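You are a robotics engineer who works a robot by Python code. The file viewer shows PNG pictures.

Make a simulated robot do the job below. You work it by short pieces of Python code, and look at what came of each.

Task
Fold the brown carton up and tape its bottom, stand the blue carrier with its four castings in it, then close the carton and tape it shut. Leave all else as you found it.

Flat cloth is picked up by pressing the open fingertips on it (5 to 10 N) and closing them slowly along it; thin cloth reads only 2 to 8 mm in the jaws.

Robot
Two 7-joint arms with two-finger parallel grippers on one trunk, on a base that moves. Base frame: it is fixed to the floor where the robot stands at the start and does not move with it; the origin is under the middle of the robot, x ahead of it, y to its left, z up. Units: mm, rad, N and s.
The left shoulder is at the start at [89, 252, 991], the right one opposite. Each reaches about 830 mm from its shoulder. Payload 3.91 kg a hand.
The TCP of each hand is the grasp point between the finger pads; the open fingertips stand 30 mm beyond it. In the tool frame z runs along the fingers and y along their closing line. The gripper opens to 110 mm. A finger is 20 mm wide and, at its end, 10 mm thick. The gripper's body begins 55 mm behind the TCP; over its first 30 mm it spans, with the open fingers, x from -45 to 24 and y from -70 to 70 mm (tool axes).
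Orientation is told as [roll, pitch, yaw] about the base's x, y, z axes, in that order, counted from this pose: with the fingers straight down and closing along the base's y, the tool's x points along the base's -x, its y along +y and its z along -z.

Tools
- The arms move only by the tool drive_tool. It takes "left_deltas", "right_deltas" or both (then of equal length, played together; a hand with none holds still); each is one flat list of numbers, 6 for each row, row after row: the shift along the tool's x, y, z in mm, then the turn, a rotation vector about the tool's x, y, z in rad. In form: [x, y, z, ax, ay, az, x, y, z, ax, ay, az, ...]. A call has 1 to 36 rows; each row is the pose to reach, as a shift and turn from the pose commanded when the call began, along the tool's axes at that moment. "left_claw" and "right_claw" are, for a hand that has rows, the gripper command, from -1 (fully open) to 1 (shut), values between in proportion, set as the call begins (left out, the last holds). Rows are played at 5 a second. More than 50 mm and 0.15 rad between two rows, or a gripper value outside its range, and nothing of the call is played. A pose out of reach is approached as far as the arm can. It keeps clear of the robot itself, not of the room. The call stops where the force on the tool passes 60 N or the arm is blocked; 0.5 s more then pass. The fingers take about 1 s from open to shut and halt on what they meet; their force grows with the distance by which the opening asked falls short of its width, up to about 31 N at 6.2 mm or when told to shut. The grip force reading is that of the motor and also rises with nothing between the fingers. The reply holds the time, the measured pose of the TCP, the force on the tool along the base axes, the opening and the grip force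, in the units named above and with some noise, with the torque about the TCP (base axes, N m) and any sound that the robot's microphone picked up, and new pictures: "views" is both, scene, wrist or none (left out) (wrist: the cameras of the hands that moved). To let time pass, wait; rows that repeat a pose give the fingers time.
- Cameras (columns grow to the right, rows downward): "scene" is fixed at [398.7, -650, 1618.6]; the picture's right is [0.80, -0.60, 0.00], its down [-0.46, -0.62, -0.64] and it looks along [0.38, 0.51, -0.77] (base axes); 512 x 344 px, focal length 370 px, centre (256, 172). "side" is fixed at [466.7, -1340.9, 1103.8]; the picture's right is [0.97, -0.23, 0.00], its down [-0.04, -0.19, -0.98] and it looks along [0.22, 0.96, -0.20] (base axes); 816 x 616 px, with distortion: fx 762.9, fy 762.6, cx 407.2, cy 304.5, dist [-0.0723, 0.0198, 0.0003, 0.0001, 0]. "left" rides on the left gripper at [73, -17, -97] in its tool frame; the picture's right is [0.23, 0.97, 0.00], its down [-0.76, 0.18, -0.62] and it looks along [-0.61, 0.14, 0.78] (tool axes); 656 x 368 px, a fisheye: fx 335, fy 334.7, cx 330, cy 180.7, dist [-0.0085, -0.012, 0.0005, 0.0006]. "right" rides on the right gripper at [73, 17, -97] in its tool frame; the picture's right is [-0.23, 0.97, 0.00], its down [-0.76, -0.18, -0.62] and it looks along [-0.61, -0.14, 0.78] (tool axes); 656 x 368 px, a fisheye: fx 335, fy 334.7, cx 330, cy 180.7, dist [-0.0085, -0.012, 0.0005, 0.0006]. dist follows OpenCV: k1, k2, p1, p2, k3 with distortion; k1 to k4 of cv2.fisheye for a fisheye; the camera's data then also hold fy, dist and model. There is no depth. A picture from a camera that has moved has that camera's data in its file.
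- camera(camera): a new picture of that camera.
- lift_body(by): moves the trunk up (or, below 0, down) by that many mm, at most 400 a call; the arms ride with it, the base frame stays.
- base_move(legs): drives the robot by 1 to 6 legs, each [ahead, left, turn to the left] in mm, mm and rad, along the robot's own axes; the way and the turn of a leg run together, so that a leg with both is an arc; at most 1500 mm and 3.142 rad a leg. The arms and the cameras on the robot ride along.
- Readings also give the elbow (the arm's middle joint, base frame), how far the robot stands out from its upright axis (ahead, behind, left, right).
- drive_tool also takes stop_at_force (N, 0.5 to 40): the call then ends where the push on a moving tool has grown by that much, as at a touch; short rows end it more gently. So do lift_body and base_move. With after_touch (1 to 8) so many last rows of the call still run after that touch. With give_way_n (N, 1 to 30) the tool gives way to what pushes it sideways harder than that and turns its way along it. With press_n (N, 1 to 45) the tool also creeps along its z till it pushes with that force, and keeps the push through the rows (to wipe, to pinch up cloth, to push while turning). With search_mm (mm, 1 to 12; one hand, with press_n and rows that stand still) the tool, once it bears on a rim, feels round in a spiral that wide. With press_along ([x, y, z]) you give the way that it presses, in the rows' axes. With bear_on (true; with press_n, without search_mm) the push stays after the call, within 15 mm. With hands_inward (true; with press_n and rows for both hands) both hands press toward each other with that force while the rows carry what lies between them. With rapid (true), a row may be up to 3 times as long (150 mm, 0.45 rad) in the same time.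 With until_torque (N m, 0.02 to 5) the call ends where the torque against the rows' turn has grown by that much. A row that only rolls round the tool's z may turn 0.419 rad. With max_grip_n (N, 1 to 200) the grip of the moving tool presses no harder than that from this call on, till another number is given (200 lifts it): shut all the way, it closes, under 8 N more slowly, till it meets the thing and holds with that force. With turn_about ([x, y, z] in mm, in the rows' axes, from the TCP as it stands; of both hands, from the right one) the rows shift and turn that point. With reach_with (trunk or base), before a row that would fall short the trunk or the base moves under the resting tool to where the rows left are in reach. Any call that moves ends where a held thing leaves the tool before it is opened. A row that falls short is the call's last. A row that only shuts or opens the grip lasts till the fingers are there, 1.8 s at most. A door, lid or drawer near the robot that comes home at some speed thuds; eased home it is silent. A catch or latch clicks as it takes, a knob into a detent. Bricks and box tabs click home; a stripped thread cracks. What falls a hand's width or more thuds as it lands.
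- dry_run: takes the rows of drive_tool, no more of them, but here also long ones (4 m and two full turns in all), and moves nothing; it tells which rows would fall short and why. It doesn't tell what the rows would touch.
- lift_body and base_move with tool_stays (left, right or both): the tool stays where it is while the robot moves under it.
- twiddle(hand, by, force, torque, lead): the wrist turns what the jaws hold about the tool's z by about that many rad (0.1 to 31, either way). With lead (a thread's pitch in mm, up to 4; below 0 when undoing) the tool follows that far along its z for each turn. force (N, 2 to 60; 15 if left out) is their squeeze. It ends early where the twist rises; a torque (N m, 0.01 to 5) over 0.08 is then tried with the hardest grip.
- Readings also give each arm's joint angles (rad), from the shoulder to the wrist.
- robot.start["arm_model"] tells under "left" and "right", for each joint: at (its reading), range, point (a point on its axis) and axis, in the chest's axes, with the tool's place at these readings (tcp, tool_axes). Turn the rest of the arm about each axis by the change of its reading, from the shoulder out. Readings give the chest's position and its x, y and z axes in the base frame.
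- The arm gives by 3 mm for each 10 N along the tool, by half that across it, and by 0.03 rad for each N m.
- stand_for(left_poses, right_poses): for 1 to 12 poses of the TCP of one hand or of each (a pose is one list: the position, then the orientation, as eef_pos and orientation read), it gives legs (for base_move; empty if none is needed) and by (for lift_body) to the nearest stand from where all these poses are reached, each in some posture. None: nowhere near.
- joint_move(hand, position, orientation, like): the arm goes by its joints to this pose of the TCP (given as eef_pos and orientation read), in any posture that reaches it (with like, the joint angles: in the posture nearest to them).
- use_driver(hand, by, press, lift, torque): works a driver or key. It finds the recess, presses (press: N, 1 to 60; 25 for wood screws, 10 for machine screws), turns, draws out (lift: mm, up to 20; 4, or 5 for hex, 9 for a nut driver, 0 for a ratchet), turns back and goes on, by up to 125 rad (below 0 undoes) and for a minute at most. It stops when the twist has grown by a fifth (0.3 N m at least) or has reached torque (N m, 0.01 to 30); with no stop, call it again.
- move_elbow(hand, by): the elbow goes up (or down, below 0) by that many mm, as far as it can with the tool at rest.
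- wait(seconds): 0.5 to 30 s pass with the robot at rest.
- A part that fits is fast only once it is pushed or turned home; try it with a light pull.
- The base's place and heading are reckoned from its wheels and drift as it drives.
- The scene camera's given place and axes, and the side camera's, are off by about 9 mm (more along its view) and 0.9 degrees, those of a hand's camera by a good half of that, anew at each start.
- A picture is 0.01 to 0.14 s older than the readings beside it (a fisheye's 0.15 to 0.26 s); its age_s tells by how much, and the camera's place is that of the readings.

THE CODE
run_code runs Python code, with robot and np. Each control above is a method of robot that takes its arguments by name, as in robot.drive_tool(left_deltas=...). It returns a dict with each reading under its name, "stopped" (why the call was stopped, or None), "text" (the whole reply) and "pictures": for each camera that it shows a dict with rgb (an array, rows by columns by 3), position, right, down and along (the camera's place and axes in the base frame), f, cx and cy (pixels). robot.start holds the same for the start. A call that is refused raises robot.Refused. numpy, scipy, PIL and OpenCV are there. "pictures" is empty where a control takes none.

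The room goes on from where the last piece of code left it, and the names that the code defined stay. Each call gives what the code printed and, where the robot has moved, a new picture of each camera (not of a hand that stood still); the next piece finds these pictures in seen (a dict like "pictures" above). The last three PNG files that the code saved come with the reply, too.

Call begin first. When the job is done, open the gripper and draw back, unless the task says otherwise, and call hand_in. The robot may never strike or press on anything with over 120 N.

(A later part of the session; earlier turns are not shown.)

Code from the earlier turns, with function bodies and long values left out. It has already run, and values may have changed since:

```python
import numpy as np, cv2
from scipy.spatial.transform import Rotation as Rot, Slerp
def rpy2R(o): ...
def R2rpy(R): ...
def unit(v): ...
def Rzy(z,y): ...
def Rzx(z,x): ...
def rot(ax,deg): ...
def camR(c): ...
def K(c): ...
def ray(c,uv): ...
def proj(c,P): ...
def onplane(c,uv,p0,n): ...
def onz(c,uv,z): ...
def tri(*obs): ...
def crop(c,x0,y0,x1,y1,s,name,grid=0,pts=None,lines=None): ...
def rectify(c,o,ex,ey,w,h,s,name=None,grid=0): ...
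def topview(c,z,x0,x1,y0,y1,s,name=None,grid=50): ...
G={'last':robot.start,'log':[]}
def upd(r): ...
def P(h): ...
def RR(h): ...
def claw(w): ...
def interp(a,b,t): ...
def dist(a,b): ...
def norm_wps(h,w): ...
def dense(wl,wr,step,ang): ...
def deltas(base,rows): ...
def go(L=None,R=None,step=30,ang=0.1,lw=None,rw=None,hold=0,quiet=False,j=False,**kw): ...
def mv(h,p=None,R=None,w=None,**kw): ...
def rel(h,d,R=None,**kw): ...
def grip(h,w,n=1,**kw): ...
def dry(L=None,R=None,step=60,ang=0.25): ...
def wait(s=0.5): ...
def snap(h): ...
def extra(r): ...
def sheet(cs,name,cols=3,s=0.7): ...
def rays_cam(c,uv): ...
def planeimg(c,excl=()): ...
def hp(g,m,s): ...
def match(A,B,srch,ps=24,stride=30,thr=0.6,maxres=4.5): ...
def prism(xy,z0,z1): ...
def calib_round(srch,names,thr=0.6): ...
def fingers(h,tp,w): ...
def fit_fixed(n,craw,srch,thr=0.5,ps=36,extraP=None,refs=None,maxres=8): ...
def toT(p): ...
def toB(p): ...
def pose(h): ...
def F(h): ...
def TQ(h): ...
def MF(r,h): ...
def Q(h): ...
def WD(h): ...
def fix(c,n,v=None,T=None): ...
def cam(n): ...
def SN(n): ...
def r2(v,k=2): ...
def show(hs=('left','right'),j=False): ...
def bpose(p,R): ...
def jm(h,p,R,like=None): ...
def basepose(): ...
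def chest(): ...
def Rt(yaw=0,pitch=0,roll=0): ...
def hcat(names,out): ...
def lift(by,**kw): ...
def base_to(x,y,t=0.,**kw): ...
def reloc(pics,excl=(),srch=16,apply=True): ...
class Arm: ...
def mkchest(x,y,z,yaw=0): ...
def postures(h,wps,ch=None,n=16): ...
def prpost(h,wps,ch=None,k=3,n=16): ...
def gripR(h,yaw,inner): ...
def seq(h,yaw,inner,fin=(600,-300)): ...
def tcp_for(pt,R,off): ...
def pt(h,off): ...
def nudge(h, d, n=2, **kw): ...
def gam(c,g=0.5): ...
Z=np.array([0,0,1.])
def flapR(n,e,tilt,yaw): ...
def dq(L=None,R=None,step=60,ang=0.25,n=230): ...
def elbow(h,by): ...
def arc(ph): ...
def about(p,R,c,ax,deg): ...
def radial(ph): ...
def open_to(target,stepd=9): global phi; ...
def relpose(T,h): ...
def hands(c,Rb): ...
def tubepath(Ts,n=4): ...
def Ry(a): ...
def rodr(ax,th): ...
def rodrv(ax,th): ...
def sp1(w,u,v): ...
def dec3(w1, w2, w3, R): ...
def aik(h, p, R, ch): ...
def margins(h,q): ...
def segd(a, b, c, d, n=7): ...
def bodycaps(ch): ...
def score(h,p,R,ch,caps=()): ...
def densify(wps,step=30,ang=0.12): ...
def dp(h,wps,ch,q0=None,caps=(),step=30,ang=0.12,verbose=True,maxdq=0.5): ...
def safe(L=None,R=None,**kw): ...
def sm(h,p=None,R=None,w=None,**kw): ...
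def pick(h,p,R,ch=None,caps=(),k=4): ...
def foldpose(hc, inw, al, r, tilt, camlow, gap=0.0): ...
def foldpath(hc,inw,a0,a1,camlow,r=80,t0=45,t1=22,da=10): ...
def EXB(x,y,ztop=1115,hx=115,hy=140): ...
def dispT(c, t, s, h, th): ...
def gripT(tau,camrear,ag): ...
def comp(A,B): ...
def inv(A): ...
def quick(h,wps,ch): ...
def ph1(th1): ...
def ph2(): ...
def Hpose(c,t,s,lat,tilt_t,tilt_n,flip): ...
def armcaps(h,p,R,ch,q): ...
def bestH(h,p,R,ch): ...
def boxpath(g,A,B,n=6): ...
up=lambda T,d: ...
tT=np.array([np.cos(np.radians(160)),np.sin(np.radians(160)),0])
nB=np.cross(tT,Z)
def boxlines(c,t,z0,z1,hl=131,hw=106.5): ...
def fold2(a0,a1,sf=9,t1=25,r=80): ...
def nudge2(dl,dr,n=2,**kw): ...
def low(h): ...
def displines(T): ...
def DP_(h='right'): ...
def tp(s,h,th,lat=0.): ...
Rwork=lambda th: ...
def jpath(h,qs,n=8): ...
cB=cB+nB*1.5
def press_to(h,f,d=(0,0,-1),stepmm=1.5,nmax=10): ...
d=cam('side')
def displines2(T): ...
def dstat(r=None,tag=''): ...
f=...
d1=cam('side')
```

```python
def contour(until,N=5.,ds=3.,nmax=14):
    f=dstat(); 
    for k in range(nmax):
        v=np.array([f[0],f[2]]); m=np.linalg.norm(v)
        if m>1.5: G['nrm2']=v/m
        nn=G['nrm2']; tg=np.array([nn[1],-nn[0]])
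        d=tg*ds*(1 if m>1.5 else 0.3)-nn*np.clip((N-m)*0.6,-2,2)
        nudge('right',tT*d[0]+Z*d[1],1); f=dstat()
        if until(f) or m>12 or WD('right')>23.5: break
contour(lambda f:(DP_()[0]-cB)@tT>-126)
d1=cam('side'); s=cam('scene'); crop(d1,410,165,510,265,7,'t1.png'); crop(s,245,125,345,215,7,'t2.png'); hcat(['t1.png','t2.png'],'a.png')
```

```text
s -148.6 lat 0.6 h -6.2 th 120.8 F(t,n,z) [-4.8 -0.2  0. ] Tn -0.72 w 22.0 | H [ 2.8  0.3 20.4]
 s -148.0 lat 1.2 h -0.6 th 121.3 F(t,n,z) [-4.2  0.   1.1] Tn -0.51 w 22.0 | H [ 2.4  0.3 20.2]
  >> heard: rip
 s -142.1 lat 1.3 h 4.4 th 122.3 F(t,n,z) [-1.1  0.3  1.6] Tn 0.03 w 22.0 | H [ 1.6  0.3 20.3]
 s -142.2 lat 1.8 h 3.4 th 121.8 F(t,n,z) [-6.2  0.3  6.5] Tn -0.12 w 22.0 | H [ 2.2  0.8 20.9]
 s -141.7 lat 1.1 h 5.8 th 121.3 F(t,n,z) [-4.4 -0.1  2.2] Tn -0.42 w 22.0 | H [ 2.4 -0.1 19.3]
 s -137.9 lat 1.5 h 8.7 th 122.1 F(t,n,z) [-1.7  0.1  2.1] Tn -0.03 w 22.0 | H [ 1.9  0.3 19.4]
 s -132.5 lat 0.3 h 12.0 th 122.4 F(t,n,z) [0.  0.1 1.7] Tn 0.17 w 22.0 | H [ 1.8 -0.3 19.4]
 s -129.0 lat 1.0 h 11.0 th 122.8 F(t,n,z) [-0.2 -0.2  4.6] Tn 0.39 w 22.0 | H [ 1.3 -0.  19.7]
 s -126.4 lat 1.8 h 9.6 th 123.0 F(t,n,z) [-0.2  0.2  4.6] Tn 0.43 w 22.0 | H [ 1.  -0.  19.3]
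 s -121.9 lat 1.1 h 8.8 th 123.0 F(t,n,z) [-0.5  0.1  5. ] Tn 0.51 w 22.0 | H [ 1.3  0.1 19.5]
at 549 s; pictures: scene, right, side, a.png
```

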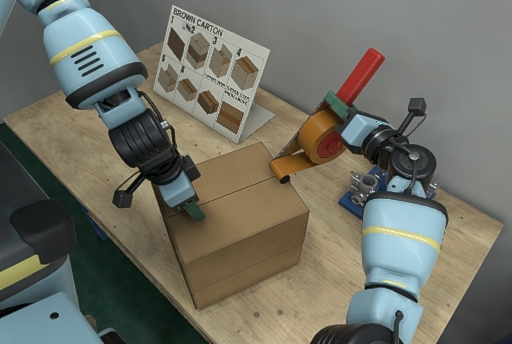

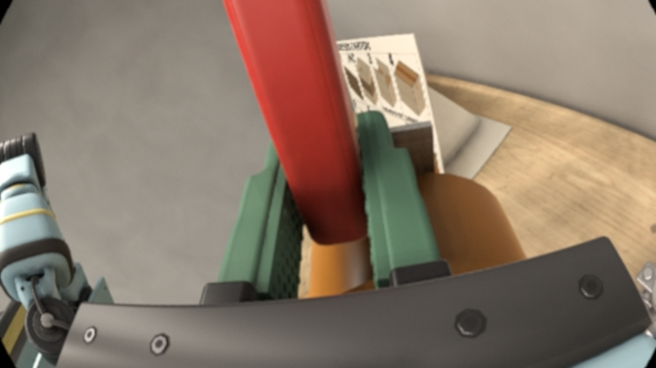

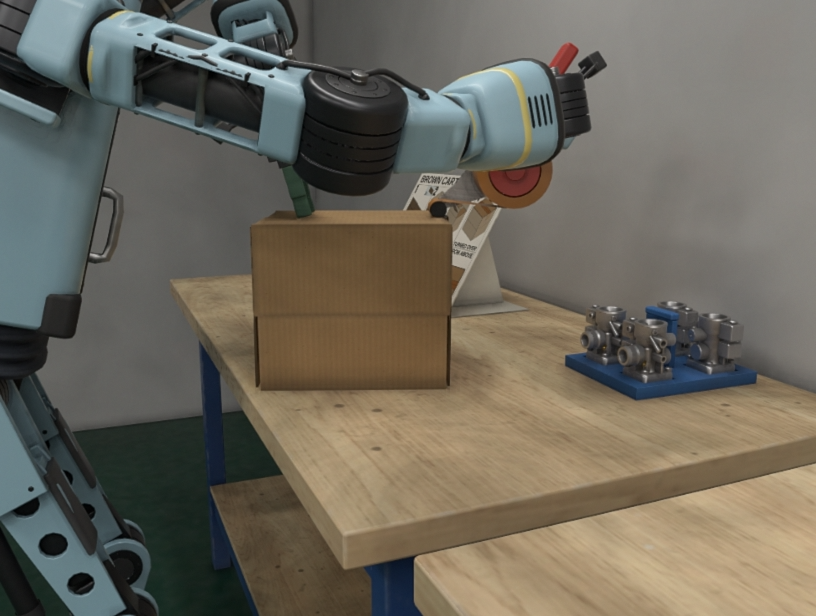

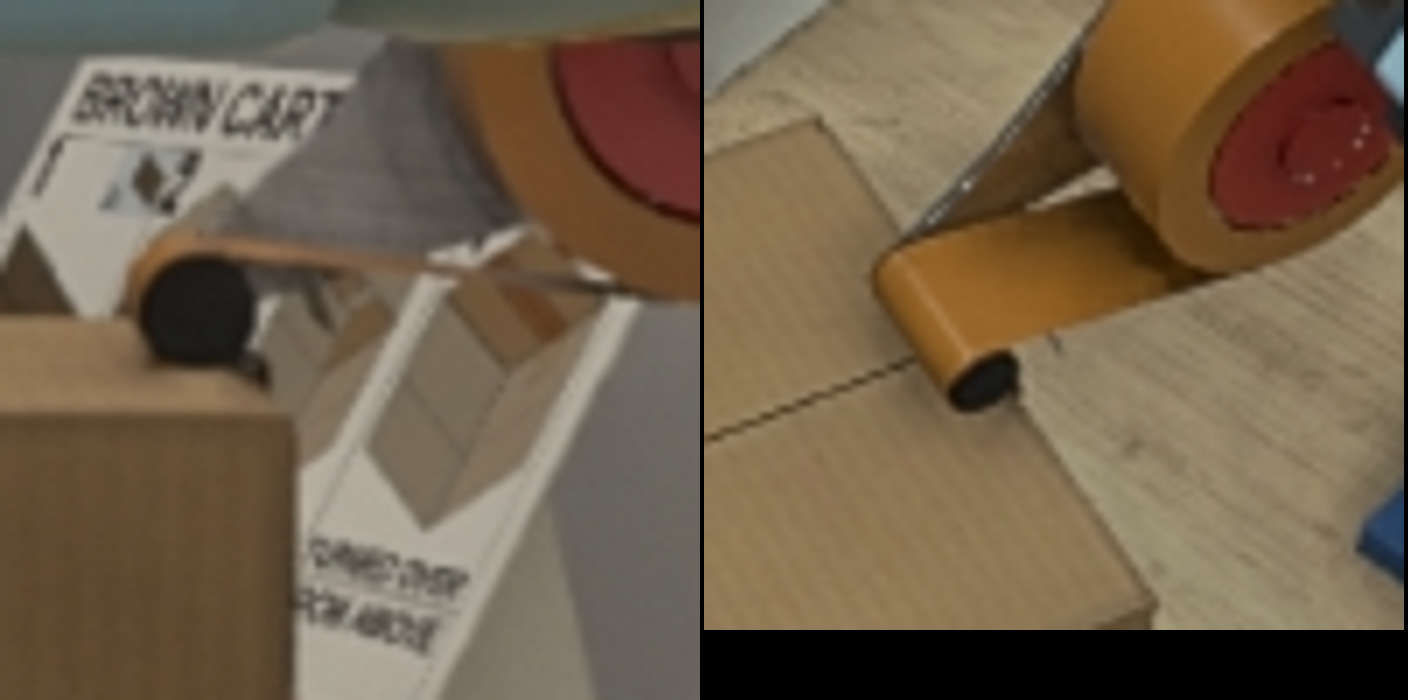

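```python
DIN=(np.array([-182.5,-35,5.4]),np.eye(3)); Gt=inv(DIN)
def dstep(d,dth=0.,n=1,**kw):
    R=RR('right'); v=R.T@np.array(d,float); rows=[]
    for k in range(1,n+1):
        a=np.radians(dth)*k/n; rows+=list(DIN[0]+v*k/n-Rot.from_rotvec([0,0,a]).as_matrix()@DIN[0])+[0,0,a]
    r=upd(robot.drive_tool(right_deltas=[float(x) for x in rows],**kw)); e=extra(r)
    if e and e!='heard: rip': print('  >>',e)
    G['rips']=G.get('rips',0)+e.count('rip'); 
    if e=='heard: rip': print('  rip',end='')
    return r
def dstate(): T=DP_(); q=T[0]-cB; return q@tT,q@nB,q[2],np.degrees(np.arctan2(T[1][2,0],T[1][:,0]@tT))
def run_top(s_end,th_end,N=8.,ds=6.,dthmax=3.5):
    f=dstat()
    while True:
        s_,lat,h,th=dstate()
        if s_>s_end-1.5: break
        d=min(ds,s_end-s_); dth=np.clip(th_end-th,-dthmax,dthmax); dth=dth if abs(dth)>0.7 else 0
        gain=0.25 if th<105 else 0.45
        dstep(tT*d-Z*np.clip((N-f[2])*gain,-1.5,1.5)-nB*np.clip(lat*0.3,-0.4,0.4),dth,2); f=dstat()
        if f[2]>N+9 or abs(f[0])>6 or WD('right')>23.5: print('HALT'); break
run_top(-60,92,N=7)
d1=cam('side'); s=cam('scene'); crop(d1,370,155,490,255,6,'t1.png'); crop(s,215,115,335,215,6,'t2.png'); hcat(['t1.png','t2.png'],'a.png')
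```

```text
s -117.9 lat 1.2 h 10.9 th 123.0 F(t,n,z) [-0.4  0.2  5.5] Tn 0.50 w 22.0 | H [ 1.3  0.2 19.5]
 s -112.3 lat 1.2 h 11.3 th 119.7 F(t,n,z) [-0.8  0.4  6.7] Tn 0.61 w 22.0 | H [ 1.   0.4 19.6]
  rip s -106.5 lat 1.2 h 10.5 th 116.3 F(t,n,z) [-0.8  0.2  7.8] Tn 0.72 w 22.0 | H [ 1.4  0.3 19.5]
 s -99.2 lat 1.5 h 10.9 th 112.7 F(t,n,z) [-0.5  0.1  7.1] Tn 0.59 w 22.0 | H [ 1.  -0.1 19.6]
 s -92.9 lat 0.3 h 11.1 th 109.4 F(t,n,z) [ 0.2 -0.2  7.2] Tn 0.67 w 22.0 | H [ 1.1  0.1 19.2]
 s -86.9 lat -0.8 h 11.5 th 105.7 F(t,n,z) [-1.  -0.6  9.3] Tn 0.65 w 22.0 | H [ 1.1  0.3 19.4]
  rip s -82.1 lat -0.7 h 9.8 th 102.0 F(t,n,z) [-0.7  0.2  7. ] Tn 0.40 w 22.0 | H [ 1.4  0.  19.2]
 s -77.2 lat -0.3 h 10.5 th 98.0 F(t,n,z) [-0.9  0.5  6.9] Tn 0.27 w 22.0 | H [ 1.5 -0.1 18.6]
 s -68.5 lat 1.1 h 11.3 th 94.9 F(t,n,z) [-1.1  0.   7.9] Tn 0.24 w 22.0 | H [ 1.4 -0.3 19.4]
 s -65.4 lat 1.4 h 11.0 th 91.4 F(t,n,z) [-1.   0.1  9.6] Tn 0.23 w 22.0 | H [ 1.1  0.3 19.2]
  rip s -61.2 lat 0.2 h 9.2 th 91.4 F(t,n,z) [-0.6  1.   6.5] Tn 0.22 w 22.0 | H [ 1.5 -0.1 19.1]
at 564 s; pictures: scene, right, side, a.png
```

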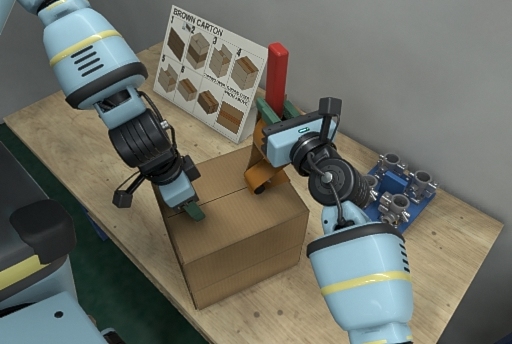

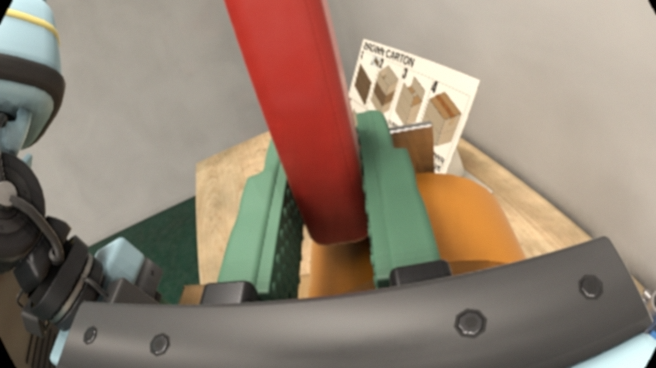

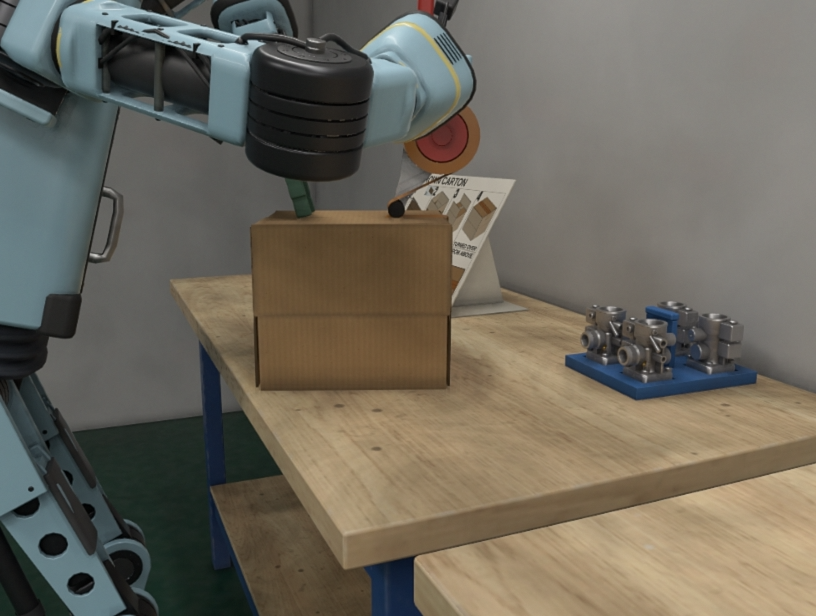

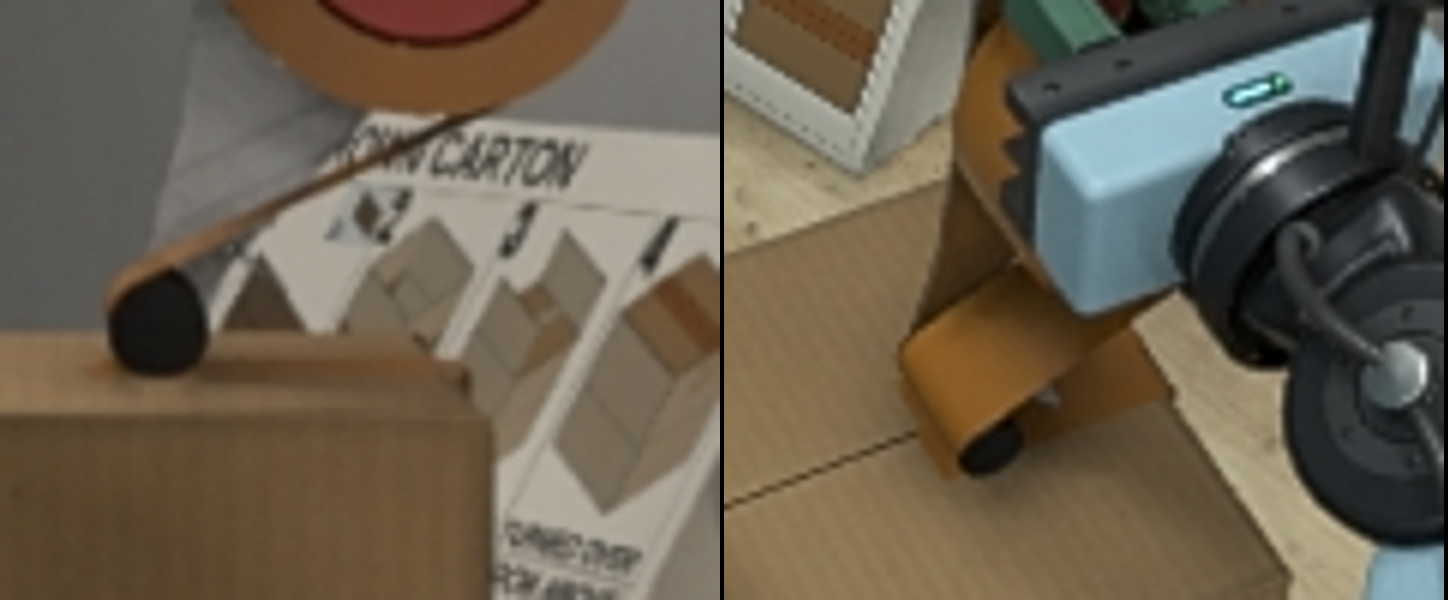

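```python
import inspect, glob
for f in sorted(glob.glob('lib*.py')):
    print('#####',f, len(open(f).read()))
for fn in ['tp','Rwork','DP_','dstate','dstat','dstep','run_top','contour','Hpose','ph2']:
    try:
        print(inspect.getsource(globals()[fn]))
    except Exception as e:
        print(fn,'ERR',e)
dstat()
```

```text
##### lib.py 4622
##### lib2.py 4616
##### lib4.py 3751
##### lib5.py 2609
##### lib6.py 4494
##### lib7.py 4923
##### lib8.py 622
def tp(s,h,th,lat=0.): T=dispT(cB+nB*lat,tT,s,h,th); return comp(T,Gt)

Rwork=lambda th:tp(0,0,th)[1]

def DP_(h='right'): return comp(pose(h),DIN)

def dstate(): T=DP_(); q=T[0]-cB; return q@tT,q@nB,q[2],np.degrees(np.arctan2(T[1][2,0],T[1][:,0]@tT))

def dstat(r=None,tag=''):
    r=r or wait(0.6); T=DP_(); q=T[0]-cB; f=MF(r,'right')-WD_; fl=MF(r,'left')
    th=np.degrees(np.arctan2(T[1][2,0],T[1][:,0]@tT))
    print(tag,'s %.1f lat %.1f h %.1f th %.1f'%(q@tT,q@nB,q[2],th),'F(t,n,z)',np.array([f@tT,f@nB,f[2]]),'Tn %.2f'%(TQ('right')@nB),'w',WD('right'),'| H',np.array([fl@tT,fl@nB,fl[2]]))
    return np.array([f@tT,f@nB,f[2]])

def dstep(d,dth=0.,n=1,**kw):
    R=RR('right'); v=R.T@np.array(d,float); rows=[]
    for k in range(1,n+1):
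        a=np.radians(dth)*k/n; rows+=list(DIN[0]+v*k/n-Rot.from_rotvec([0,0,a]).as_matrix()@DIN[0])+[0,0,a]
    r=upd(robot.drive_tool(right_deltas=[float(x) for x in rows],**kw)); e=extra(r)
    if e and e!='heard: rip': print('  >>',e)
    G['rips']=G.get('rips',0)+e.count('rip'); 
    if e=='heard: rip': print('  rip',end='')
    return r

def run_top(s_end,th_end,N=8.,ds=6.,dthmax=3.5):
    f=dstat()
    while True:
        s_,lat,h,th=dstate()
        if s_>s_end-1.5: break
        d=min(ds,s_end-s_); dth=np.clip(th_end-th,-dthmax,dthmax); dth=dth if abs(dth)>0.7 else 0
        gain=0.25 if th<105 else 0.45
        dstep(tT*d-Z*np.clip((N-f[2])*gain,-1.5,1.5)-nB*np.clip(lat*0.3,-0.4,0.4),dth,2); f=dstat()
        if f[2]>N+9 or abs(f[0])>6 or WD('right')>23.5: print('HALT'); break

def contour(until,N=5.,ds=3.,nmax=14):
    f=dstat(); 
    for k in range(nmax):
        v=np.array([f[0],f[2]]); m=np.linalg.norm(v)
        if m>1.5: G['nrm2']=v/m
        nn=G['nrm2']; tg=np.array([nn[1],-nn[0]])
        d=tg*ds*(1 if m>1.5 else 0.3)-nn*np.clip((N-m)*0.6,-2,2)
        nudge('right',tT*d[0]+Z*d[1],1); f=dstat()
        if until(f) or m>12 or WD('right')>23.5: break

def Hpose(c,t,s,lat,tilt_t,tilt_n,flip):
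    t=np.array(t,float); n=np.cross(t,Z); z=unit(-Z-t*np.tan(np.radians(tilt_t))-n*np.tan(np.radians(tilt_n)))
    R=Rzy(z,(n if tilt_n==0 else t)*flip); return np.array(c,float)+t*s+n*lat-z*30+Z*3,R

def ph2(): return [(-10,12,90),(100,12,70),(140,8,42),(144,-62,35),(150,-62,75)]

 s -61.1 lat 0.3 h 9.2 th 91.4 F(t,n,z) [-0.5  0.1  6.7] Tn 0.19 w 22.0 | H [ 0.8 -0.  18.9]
at 564 s; pictures: scene, side
```

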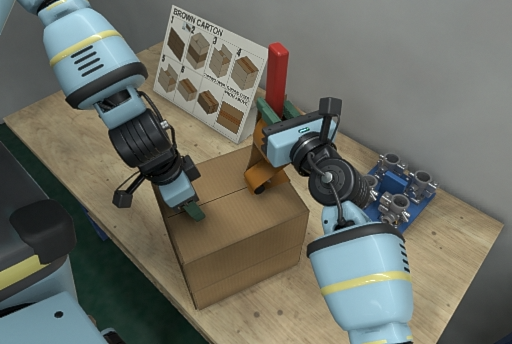

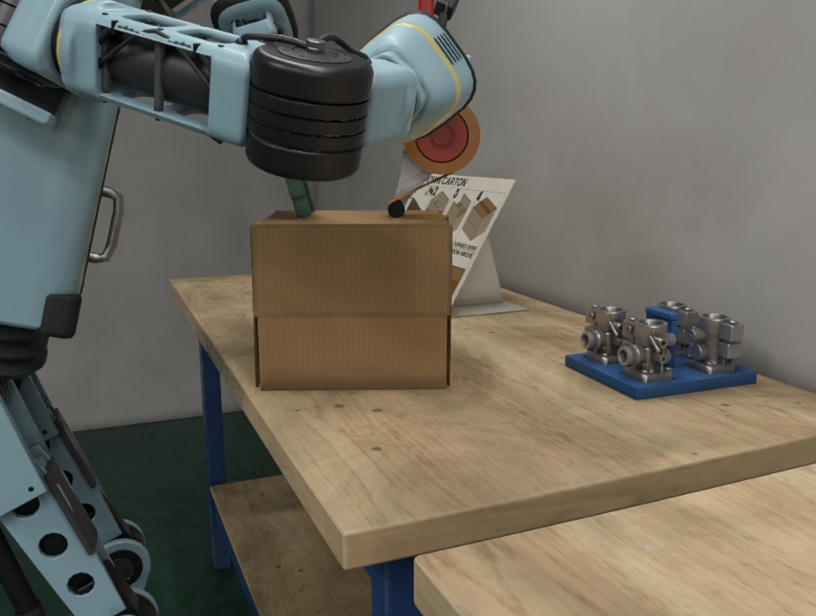

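```python
run_top(-15,90,N=8)
c=cam('left'); 
from PIL import Image
Image.fromarray(np.asarray(c['rgb']).astype(np.uint8)).save('l.png')
```

```text
s -61.3 lat 0.1 h 9.2 th 91.4 F(t,n,z) [-0.9  0.6  6.4] Tn 0.22 w 22.0 | H [ 1.2 -0.3 19.5]
 s -53.8 lat -1.2 h 10.9 th 90.5 F(t,n,z) [-1.1 -0.   7.3] Tn 0.19 w 22.0 | H [ 1.3  0.3 19.5]
 s -47.9 lat 0.6 h 10.1 th 90.2 F(t,n,z) [-1.5  0.1 10.8] Tn 0.22 w 22.0 | H [ 0.6 -0.1 19.4]
  rip s -41.2 lat 0.3 h 11.1 th 90.3 F(t,n,z) [-0.3  0.   5.8] Tn 0.24 w 22.0 | H [ 0.9 -0.1 19.1]
 s -36.9 lat -0.3 h 11.1 th 90.0 F(t,n,z) [-0.8  0.   7.8] Tn 0.17 w 22.0 | H [ 0.9 -0.  19.3]
 s -30.7 lat -0.2 h 10.2 th 90.2 F(t,n,z) [-0.6 -0.3  8.2] Tn 0.21 w 22.0 | H [ 1.3  0.  19.4]
 s -23.9 lat 0.6 h 10.0 th 90.1 F(t,n,z) [-0.5  0.1  6. ] Tn 0.18 w 22.0 | H [ 1.3 -0.4 19.1]
  rip s -18.3 lat -1.4 h 9.5 th 90.3 F(t,n,z) [-0.7  0.3  8.2] Tn 0.18 w 22.0 | H [ 1.2  0.1 19.7]
 s -13.9 lat -0.5 h 10.5 th 90.2 F(t,n,z) [-1.1 -0.2  9.3] Tn 0.16 w 22.0 | H [ 1.   0.1 19.3]
at 575 s; pictures: scene, right, side, l.png
```

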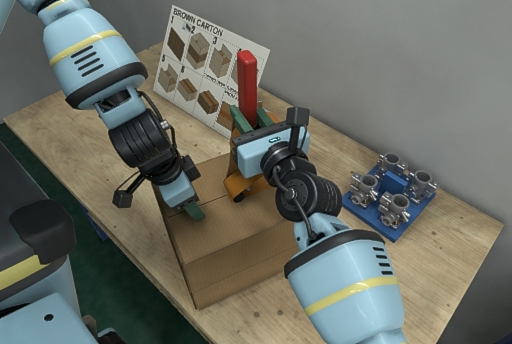

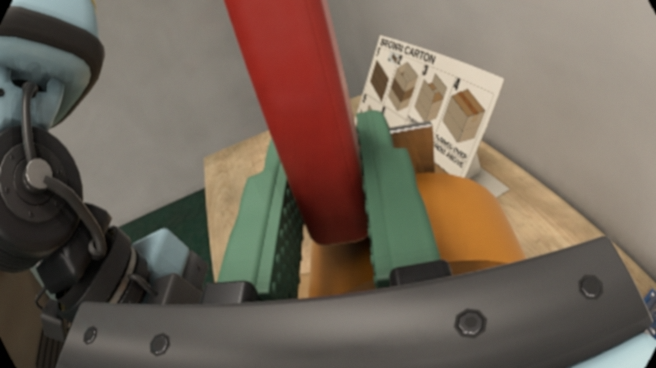

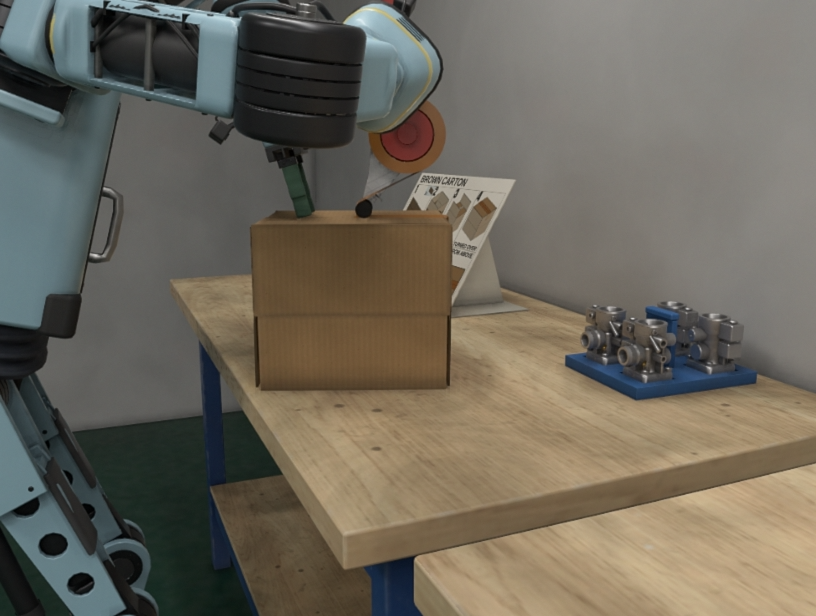

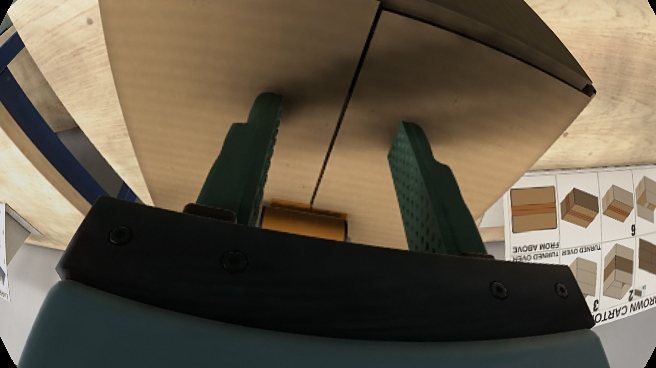

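```python
print(dq(R=[tp(20,10,90)]))
run_top(16,90,N=8)
show(j=True)
```

```text
[1 rows] every row is in reach
 s -13.9 lat -0.5 h 10.5 th 90.2 F(t,n,z) [-1.2 -0.6  9.1] Tn 0.19 w 22.0 | H [ 1.2  0.1 19.2]
 s -7.8 lat 1.1 h 9.2 th 90.2 F(t,n,z) [-0.9 -0.2  8.8] Tn 0.23 w 22.0 | H [ 1.1 -0.1 19. ]
 s -2.8 lat 0.2 h 10.7 th 90.2 F(t,n,z) [-0.8  0.6  8.1] Tn 0.21 w 22.0 | H [ 0.6 -0.3 19.2]
  rip s 2.9 lat -0.5 h 11.5 th 90.3 F(t,n,z) [-0.8  0.4  8.7] Tn 0.18 w 22.0 | H [ 1.1  0.  19.2]
 s 8.9 lat 0.0 h 10.4 th 90.1 F(t,n,z) [-0.7  0.1  8. ] Tn 0.18 w 22.0 | H [ 1.3 -0.3 18.9]
 s 14.2 lat 0.8 h 10.4 th 90.2 F(t,n,z) [-0.8  0.4  7.8] Tn 0.22 w 22.0 | H [ 1.2 -0.3 19.2]
 s 16.6 lat -1.0 h 10.1 th 90.2 F(t,n,z) [-1.   0.2  8.9] Tn 0.21 w 22.0 | H [ 1.1  0.  19.5]
L p [ 520.9 -323.8 1040.3] z [0.25, -0.09, -0.96] y [0.34, 0.94, 0.0] F [-2.2  0.9 18.8] T [0.01, 0.06, 0.04] w 49.6 g 0.1 q [2.52, -0.04, -2.17, 2.06, 1.7, -0.76, 1.58] el [ 469.7  -74.3 1427.8]
R p [ 607.2 -363.7 1201. ] z [0.35, 0.94, 0.0] y [0.94, -0.35, -0.0] F [ 1.  -0.   4.6] T [0.14, 0.17, -0.02] w 22.0 g 31.2 q [1.59, 1.02, -1.38, 2.22, -1.05, 0.07, -0.63] el [ 397.8 -812.1 1184.5]
at 584 s; pictures: scene, right, side
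```

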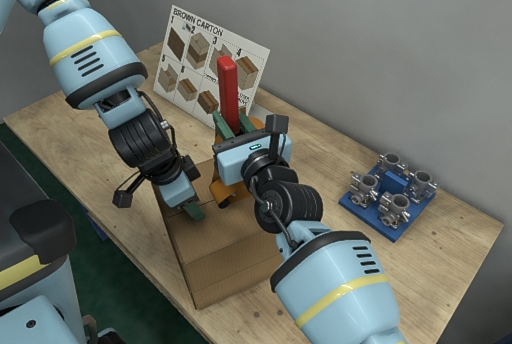

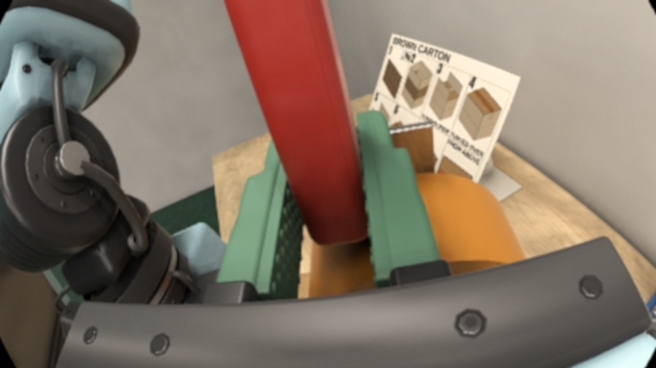

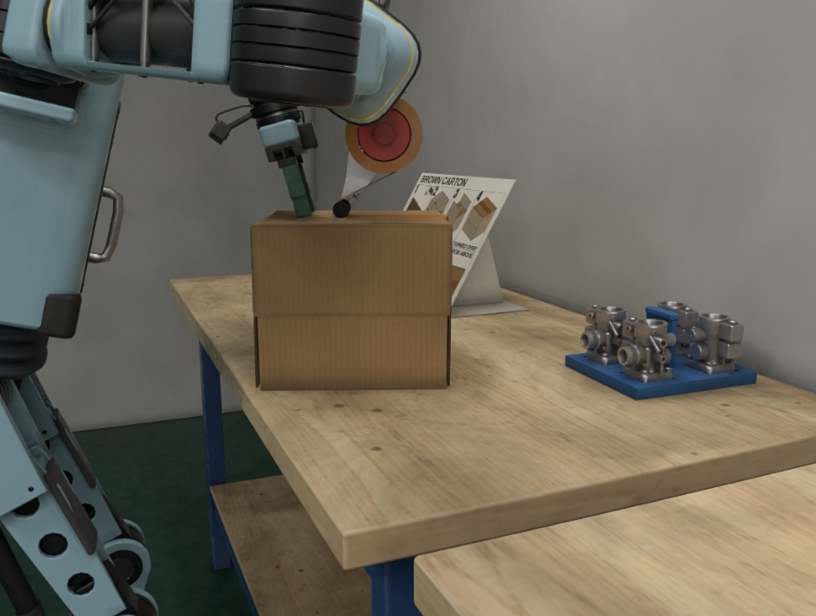

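```python
for d in (2,2,3,5):
    nudge('left',Z*d,2); dstat()
rel('left',tT*15+Z*25,step=8)
dstat()
c=cam('left'); Image.fromarray(np.asarray(c['rgb']).astype(np.uint8)).save('l.png')
```

```text
s 16.7 lat -1.1 h 10.1 th 90.2 F(t,n,z) [-0.7  0.3  8.6] Tn 0.21 w 22.0 | H [ 0.9  0.3 14.1]
 s 16.6 lat -1.0 h 10.2 th 90.3 F(t,n,z) [-0.5  0.3  8.7] Tn 0.23 w 22.0 | H [ 0.7 -0.6  9. ]
 s 17.8 lat 0.1 h 10.3 th 90.4 F(t,n,z) [-0.5  0.5  8.5] Tn 0.27 w 22.0 | H [ 0.2 -1.4  1.9]
 s 17.5 lat -0.0 h 10.2 th 90.3 F(t,n,z) [-0.8  0.2  9.5] Tn 0.30 w 22.0 | H [-0.1  0.1  0. ]
L p [ 507.2 -318.  1068.9] z [0.25, -0.08, -0.97] y [0.34, 0.94, 0.01] F [ 0.1 -0.4 -0.1] T [-0.01, 0.03, 0.0] w 50.2 g 0.0
 s 17.8 lat 0.0 h 10.3 th 90.4 F(t,n,z) [-0.5  0.6  9.6] Tn 0.32 w 22.0 | H [ 0.1 -0.1 -0.1]
at 591 s; pictures: scene, right, left, side, l.png
```

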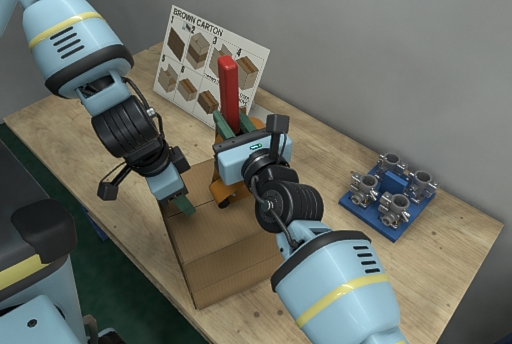

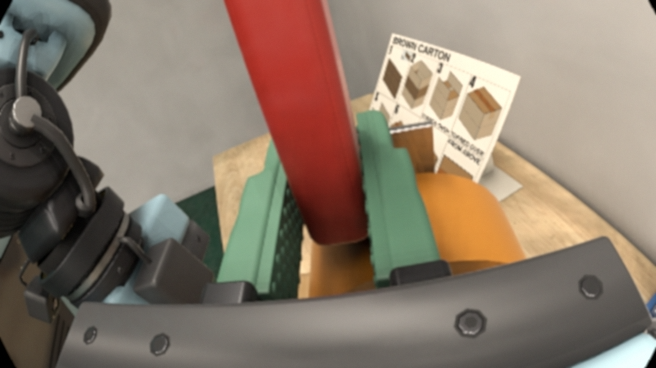

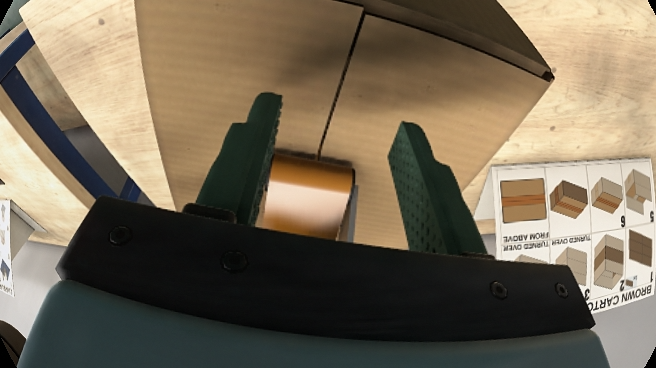

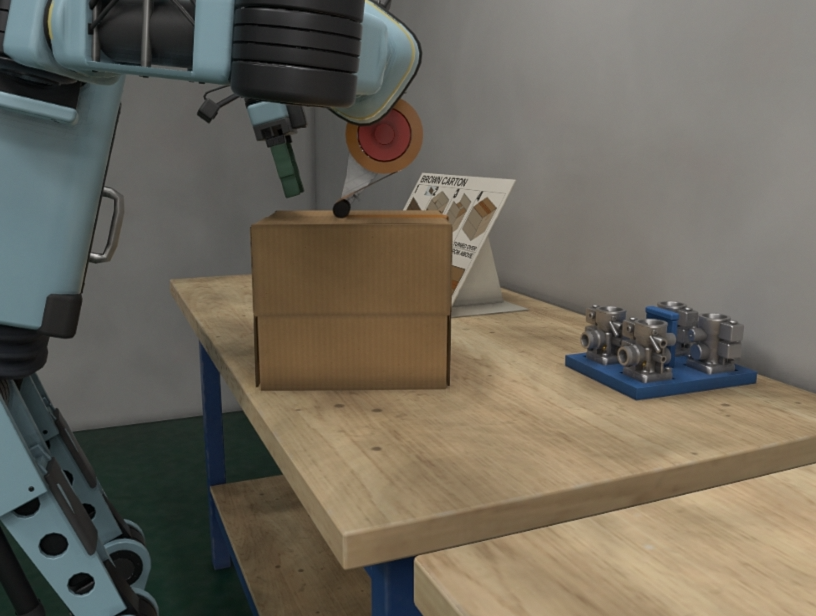

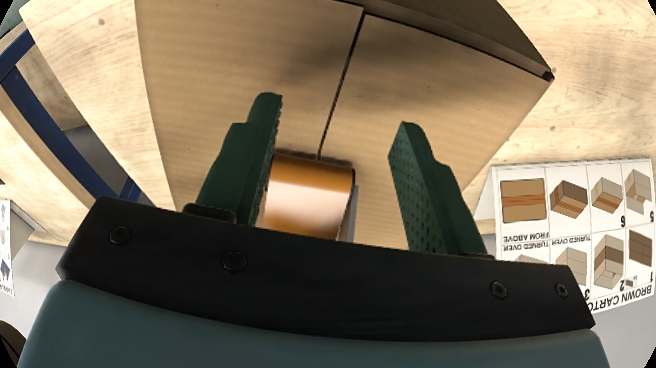

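```python
r=sm('left',[(P('left')+tT*10+Z*50,None),(np.array([500,-150,1130.]),None),(np.array([560,-10,1130.]),None)],step=25,j=True)
for th_ in (1,):
    ch=mkchest(40,-505,chest()[0][2])
    wp=[tp(s,h,th) for s,h,th in [(17,10,90),(100,10,70),(140,8,42),(144,-62,35),(150,-62,75)]]
    dp('right',wp,ch,verbose=2)
print(chest()[0],basepose())
```

```text
L p [ 561.2  -10.  1128.7] z [0.25, -0.09, -0.96] y [0.34, 0.94, 0.0] F [ 0.3  0.6 -0.4] T [-0.01, 0.01, -0.02] w 50.2 g 0.0 q [2.54, 1.16, -2.08, 2.26, 1.7, -1.31, 0.7] el [ 329.5  250.5 1319.1]
right margin 0.41
     [1.76, 0.27, -1.56, 1.46, 0.32, 0.03, -1.95] [ 401. -816. 1206.]
     [1.71, 0.21, -1.52, 1.88, 0.01, -0.45, -2.05] [ 402. -799. 1188.]
     [1.66, 0.03, -1.65, 2.06, -0.18, -0.82, -2.42] [ 401. -736. 1167.]
     [1.41, 0.01, -1.74, 1.99, -0.44, -0.79, -2.56] [ 375. -731. 1087.]
     [1.37, 0.17, -1.43, 1.91, -0.02, -0.48, -2.27] [ 373. -784. 1083.]
[ 182.2 -292.6 1233. ] (np.float64(172.27934542553965), np.float64(-294.5887651428329), np.float64(0.004070669441857133))
at 595 s; pictures: scene, right, left, side
```

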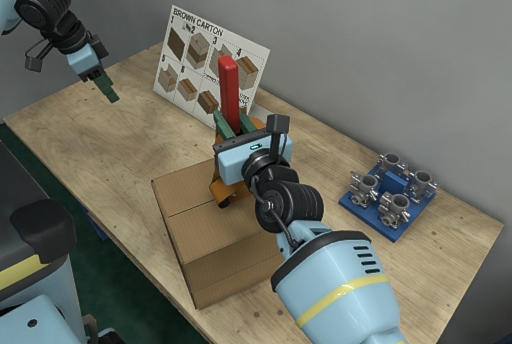

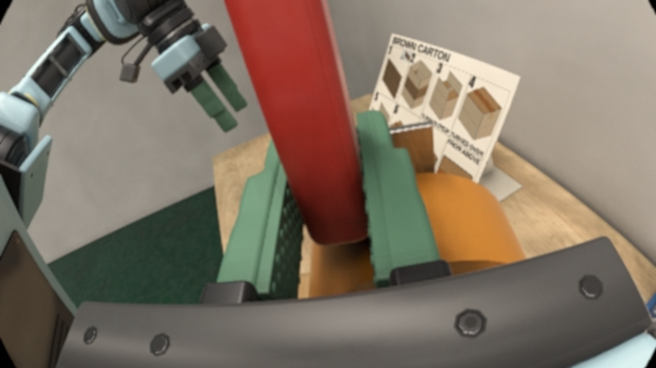

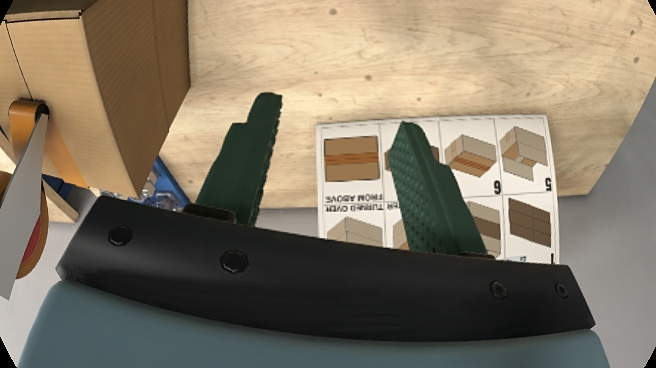

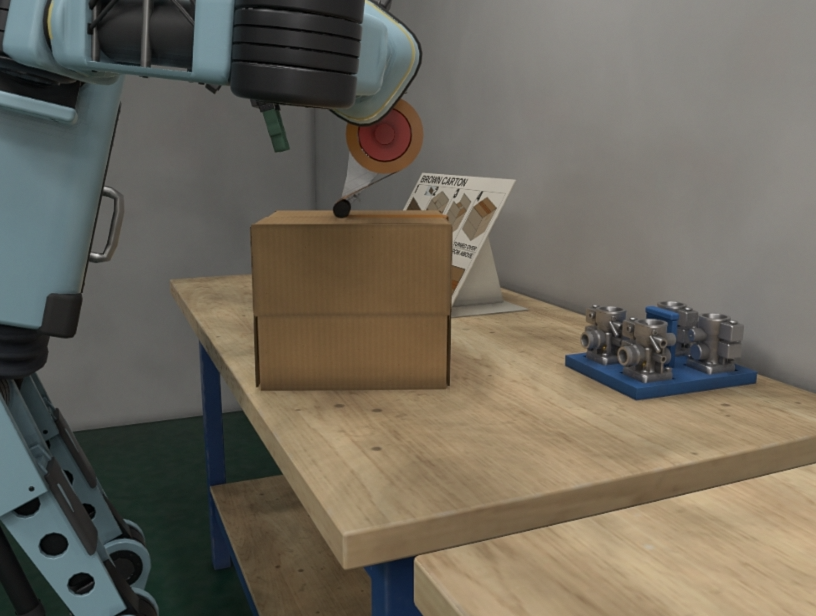

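```python
S0={n:cam(n) for n in ('side','scene')}
base_to(128,-365,0,tool_stays='right'); dstat(); show('right',True)
```

```text
base [130.447, -363.432, -0.006] out [513.0, 280.0, 620.0, 524.0]
 s 19.1 lat -0.6 h 11.2 th 91.6 F(t,n,z) [-0.1 -0.2  5.2] Tn 0.15 w 22.0 | H [-0.2 -0.2 -0.2]
R p [ 609.2 -364.  1201.2] z [0.35, 0.94, -0.0] y [0.94, -0.35, -0.03] F [ 0.2  0.2 -1.6] T [0.02, 0.15, 0.01] w 22.0 g 31.1 q [1.8, 0.76, -1.62, 2.02, -1.01, -0.07, -0.58] el [ 418.5 -823.6 1219.8]
at 598 s; pictures: scene, right, left, side
```

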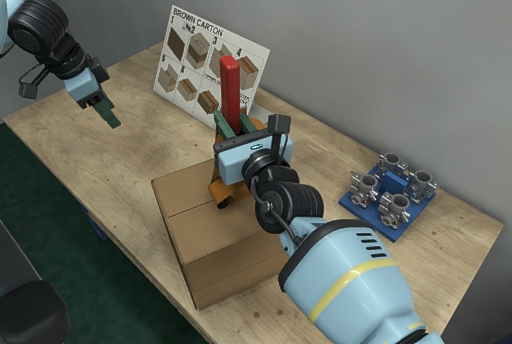

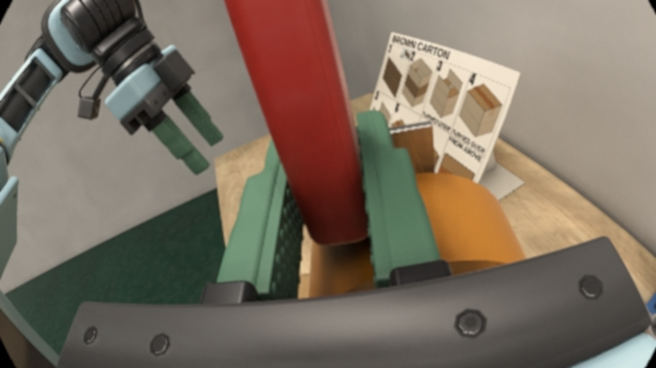

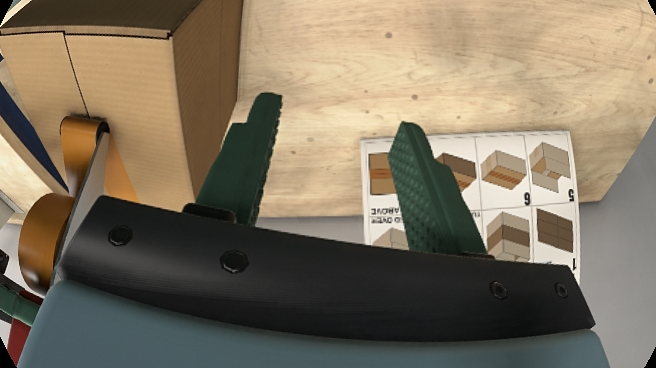

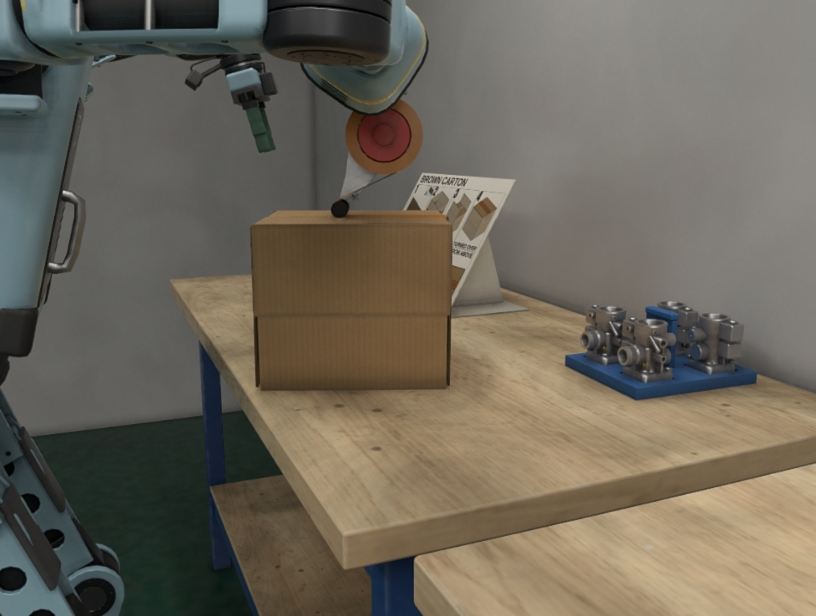

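```python
nudge('right',-Z*0.7,1); dstat()
base_to(84,-435,basepose()[2],tool_stays='right'); f=dstat(); show('right',True)
if 2<f[2]<16:
    if f[2]<5: nudge('right',-Z*0.8,1); dstat()
    base_to(40,-505,basepose()[2],tool_stays='right'); f=dstat(); show(j=True)
```

```text
s 18.0 lat -0.5 h 11.1 th 91.4 F(t,n,z) [-0.2  0.1  2.6] Tn 0.17 w 22.0 | H [ 0.  -0.1 -0.1]
base [80.738, -430.839, -0.006] out [560.0, 280.0, 620.0, 449.0]
 s 19.5 lat -0.1 h 10.1 th 91.6 F(t,n,z) [0.  0.1 2.3] Tn 0.09 w 22.0 | H [-0.2 -0.1 -0.1]
R p [ 609.4 -362.8 1200. ] z [0.35, 0.94, -0.0] y [0.94, -0.34, -0.03] F [ 0.6 -0.5 -3.6] T [0.0, 0.09, 0.02] w 22.0 g 31.0 q [1.79, 0.51, -1.6, 1.75, -1.0, -0.05, -0.58] el [ 416.1 -820.9 1216.5]
 s 19.6 lat 0.0 h 10.0 th 91.8 F(t,n,z) [-0.3 -0.1  2.4] Tn 0.14 w 22.0 | H [ 0.3 -0.2 -0.2]
base [41.883, -505.667, -0.005] out [600.0, 280.0, 620.0, 371.0]
 s 19.3 lat 0.1 h 10.3 th 92.0 F(t,n,z) [-0.1  0.2  1.7] Tn 0.12 w 22.0 | H [-0.1 -0.  -0.2]
L p [ 435.  -226.  1128.8] z [0.25, -0.09, -0.96] y [0.34, 0.94, 0.0] F [-0.1 -0.6 -0.4] T [0.01, -0.03, 0.01] w 50.2 g 0.1 q [2.54, 1.16, -2.08, 2.26, 1.7, -1.31, 0.71] el [ 205.1   39.1 1320. ]
R p [ 610.6 -363.  1200. ] z [0.35, 0.94, -0.0] y [0.94, -0.35, -0.03] F [-0.5  0.3 -3.3] T [0.02, 0.12, -0.01] w 22.0 g 31.3 q [1.71, 0.25, -1.48, 1.44, -1.03, 0.06, -0.62] el [ 402.7 -811.1 1191. ]
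at 607 s; pictures: scene, right, left, side
```

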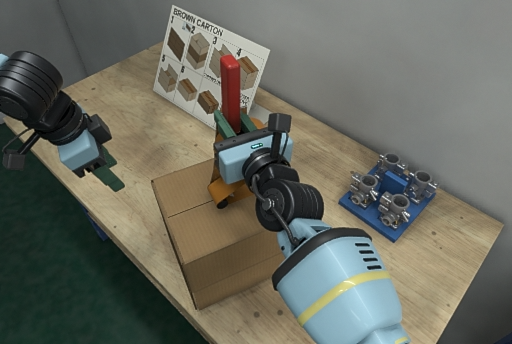

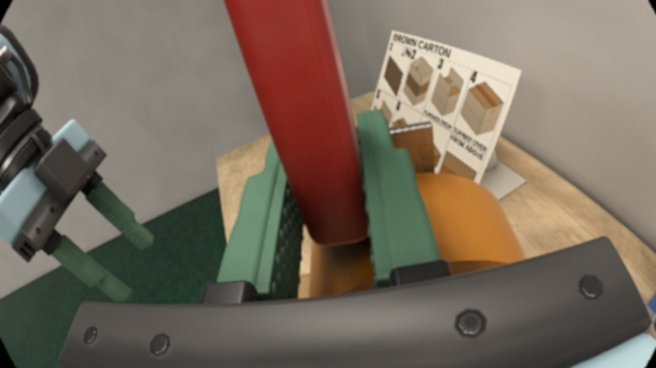

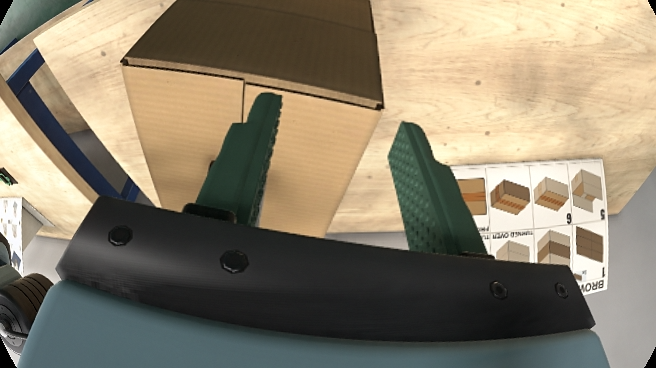

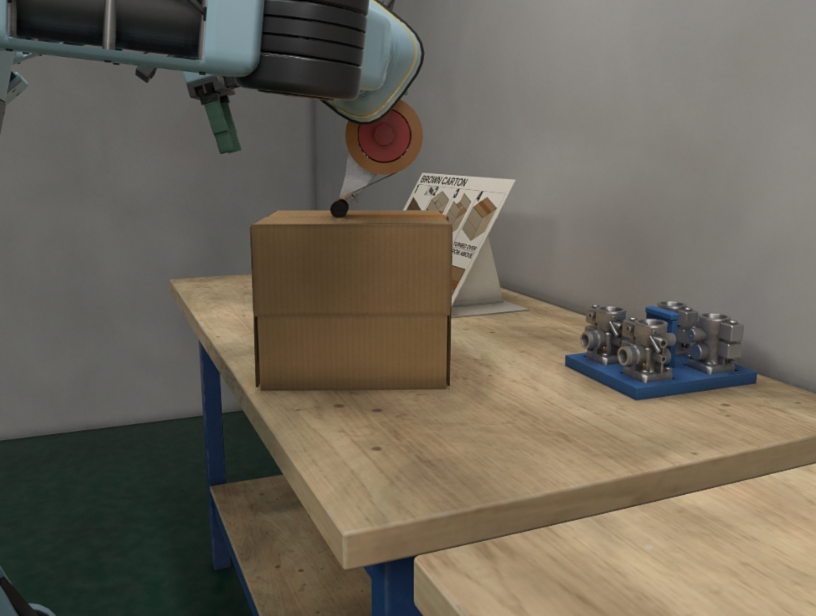

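```python
ch=chest()
for s_ in (-20,20,50):
  for tn in (25,35):
    for fl in (1,-1):
        T=Hpose(cB,tT,s_,72,0,tn,fl); m,q=bestH('left',T[0],T[1],ch)
        v,_=dp('left',[pose('left'),up(T,60),T],ch,q0=Q('left'),verbose=False)
        print(s_,tn,fl,'x',T[1][:,0].round(2),'m %.2f path %.2f'%(m,v),None if q is None else r2(q))
```

```text
-20 25 1 x [-0.3 -0.8  0.4] m 0.60 path 0.25 [1.94, 0.54, -1.89, 0.97, -0.9, 1.4, -1.59]
-20 25 -1 x [ 0.3  0.8 -0.4] m 0.60 path 0.25 [1.94, 0.54, -1.89, 0.97, -0.9, 1.4, 1.55]
-20 35 1 x [-0.3 -0.8  0.6] m 0.56 path 0.25 [1.92, 0.51, -1.97, 0.83, -0.65, 1.45, -1.75]
-20 35 -1 x [ 0.3  0.8 -0.6] m 0.56 path 0.25 [1.92, 0.51, -1.97, 0.83, -0.65, 1.45, 1.39]
20 25 1 x [-0.3 -0.8  0.4] m 0.64 path 0.25 [1.95, 0.69, -1.84, 1.23, -0.98, 1.36, -1.49]
20 25 -1 x [ 0.3  0.8 -0.4] m 0.64 path 0.25 [1.95, 0.69, -1.84, 1.23, -0.98, 1.36, 1.65]
20 35 1 x [-0.3 -0.8  0.6] m 0.62 path 0.25 [1.95, 0.68, -1.94, 1.12, -0.73, 1.36, -1.66]
20 35 -1 x [ 0.3  0.8 -0.6] m 0.62 path 0.25 [1.95, 0.68, -1.94, 1.12, -0.73, 1.36, 1.48]
50 25 1 x [-0.3 -0.8  0.4] m 0.69 path 0.25 [1.99, 0.79, -1.88, 1.38, -0.98, 1.32, -1.44]
50 25 -1 x [ 0.3  0.8 -0.4] m 0.69 path 0.25 [1.99, 0.79, -1.88, 1.38, -0.98, 1.32, 1.7]
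50 35 1 x [-0.3 -0.8  0.6] m 0.67 path 0.25 [1.95, 0.79, -1.89, 1.28, -0.8, 1.34, -1.59]
50 35 -1 x [ 0.3  0.8 -0.6] m 0.67 path 0.25 [1.95, 0.79, -1.89, 1.28, -0.8, 1.34, 1.55]
at 607 s; pictures: none, as the robot has not moved
```

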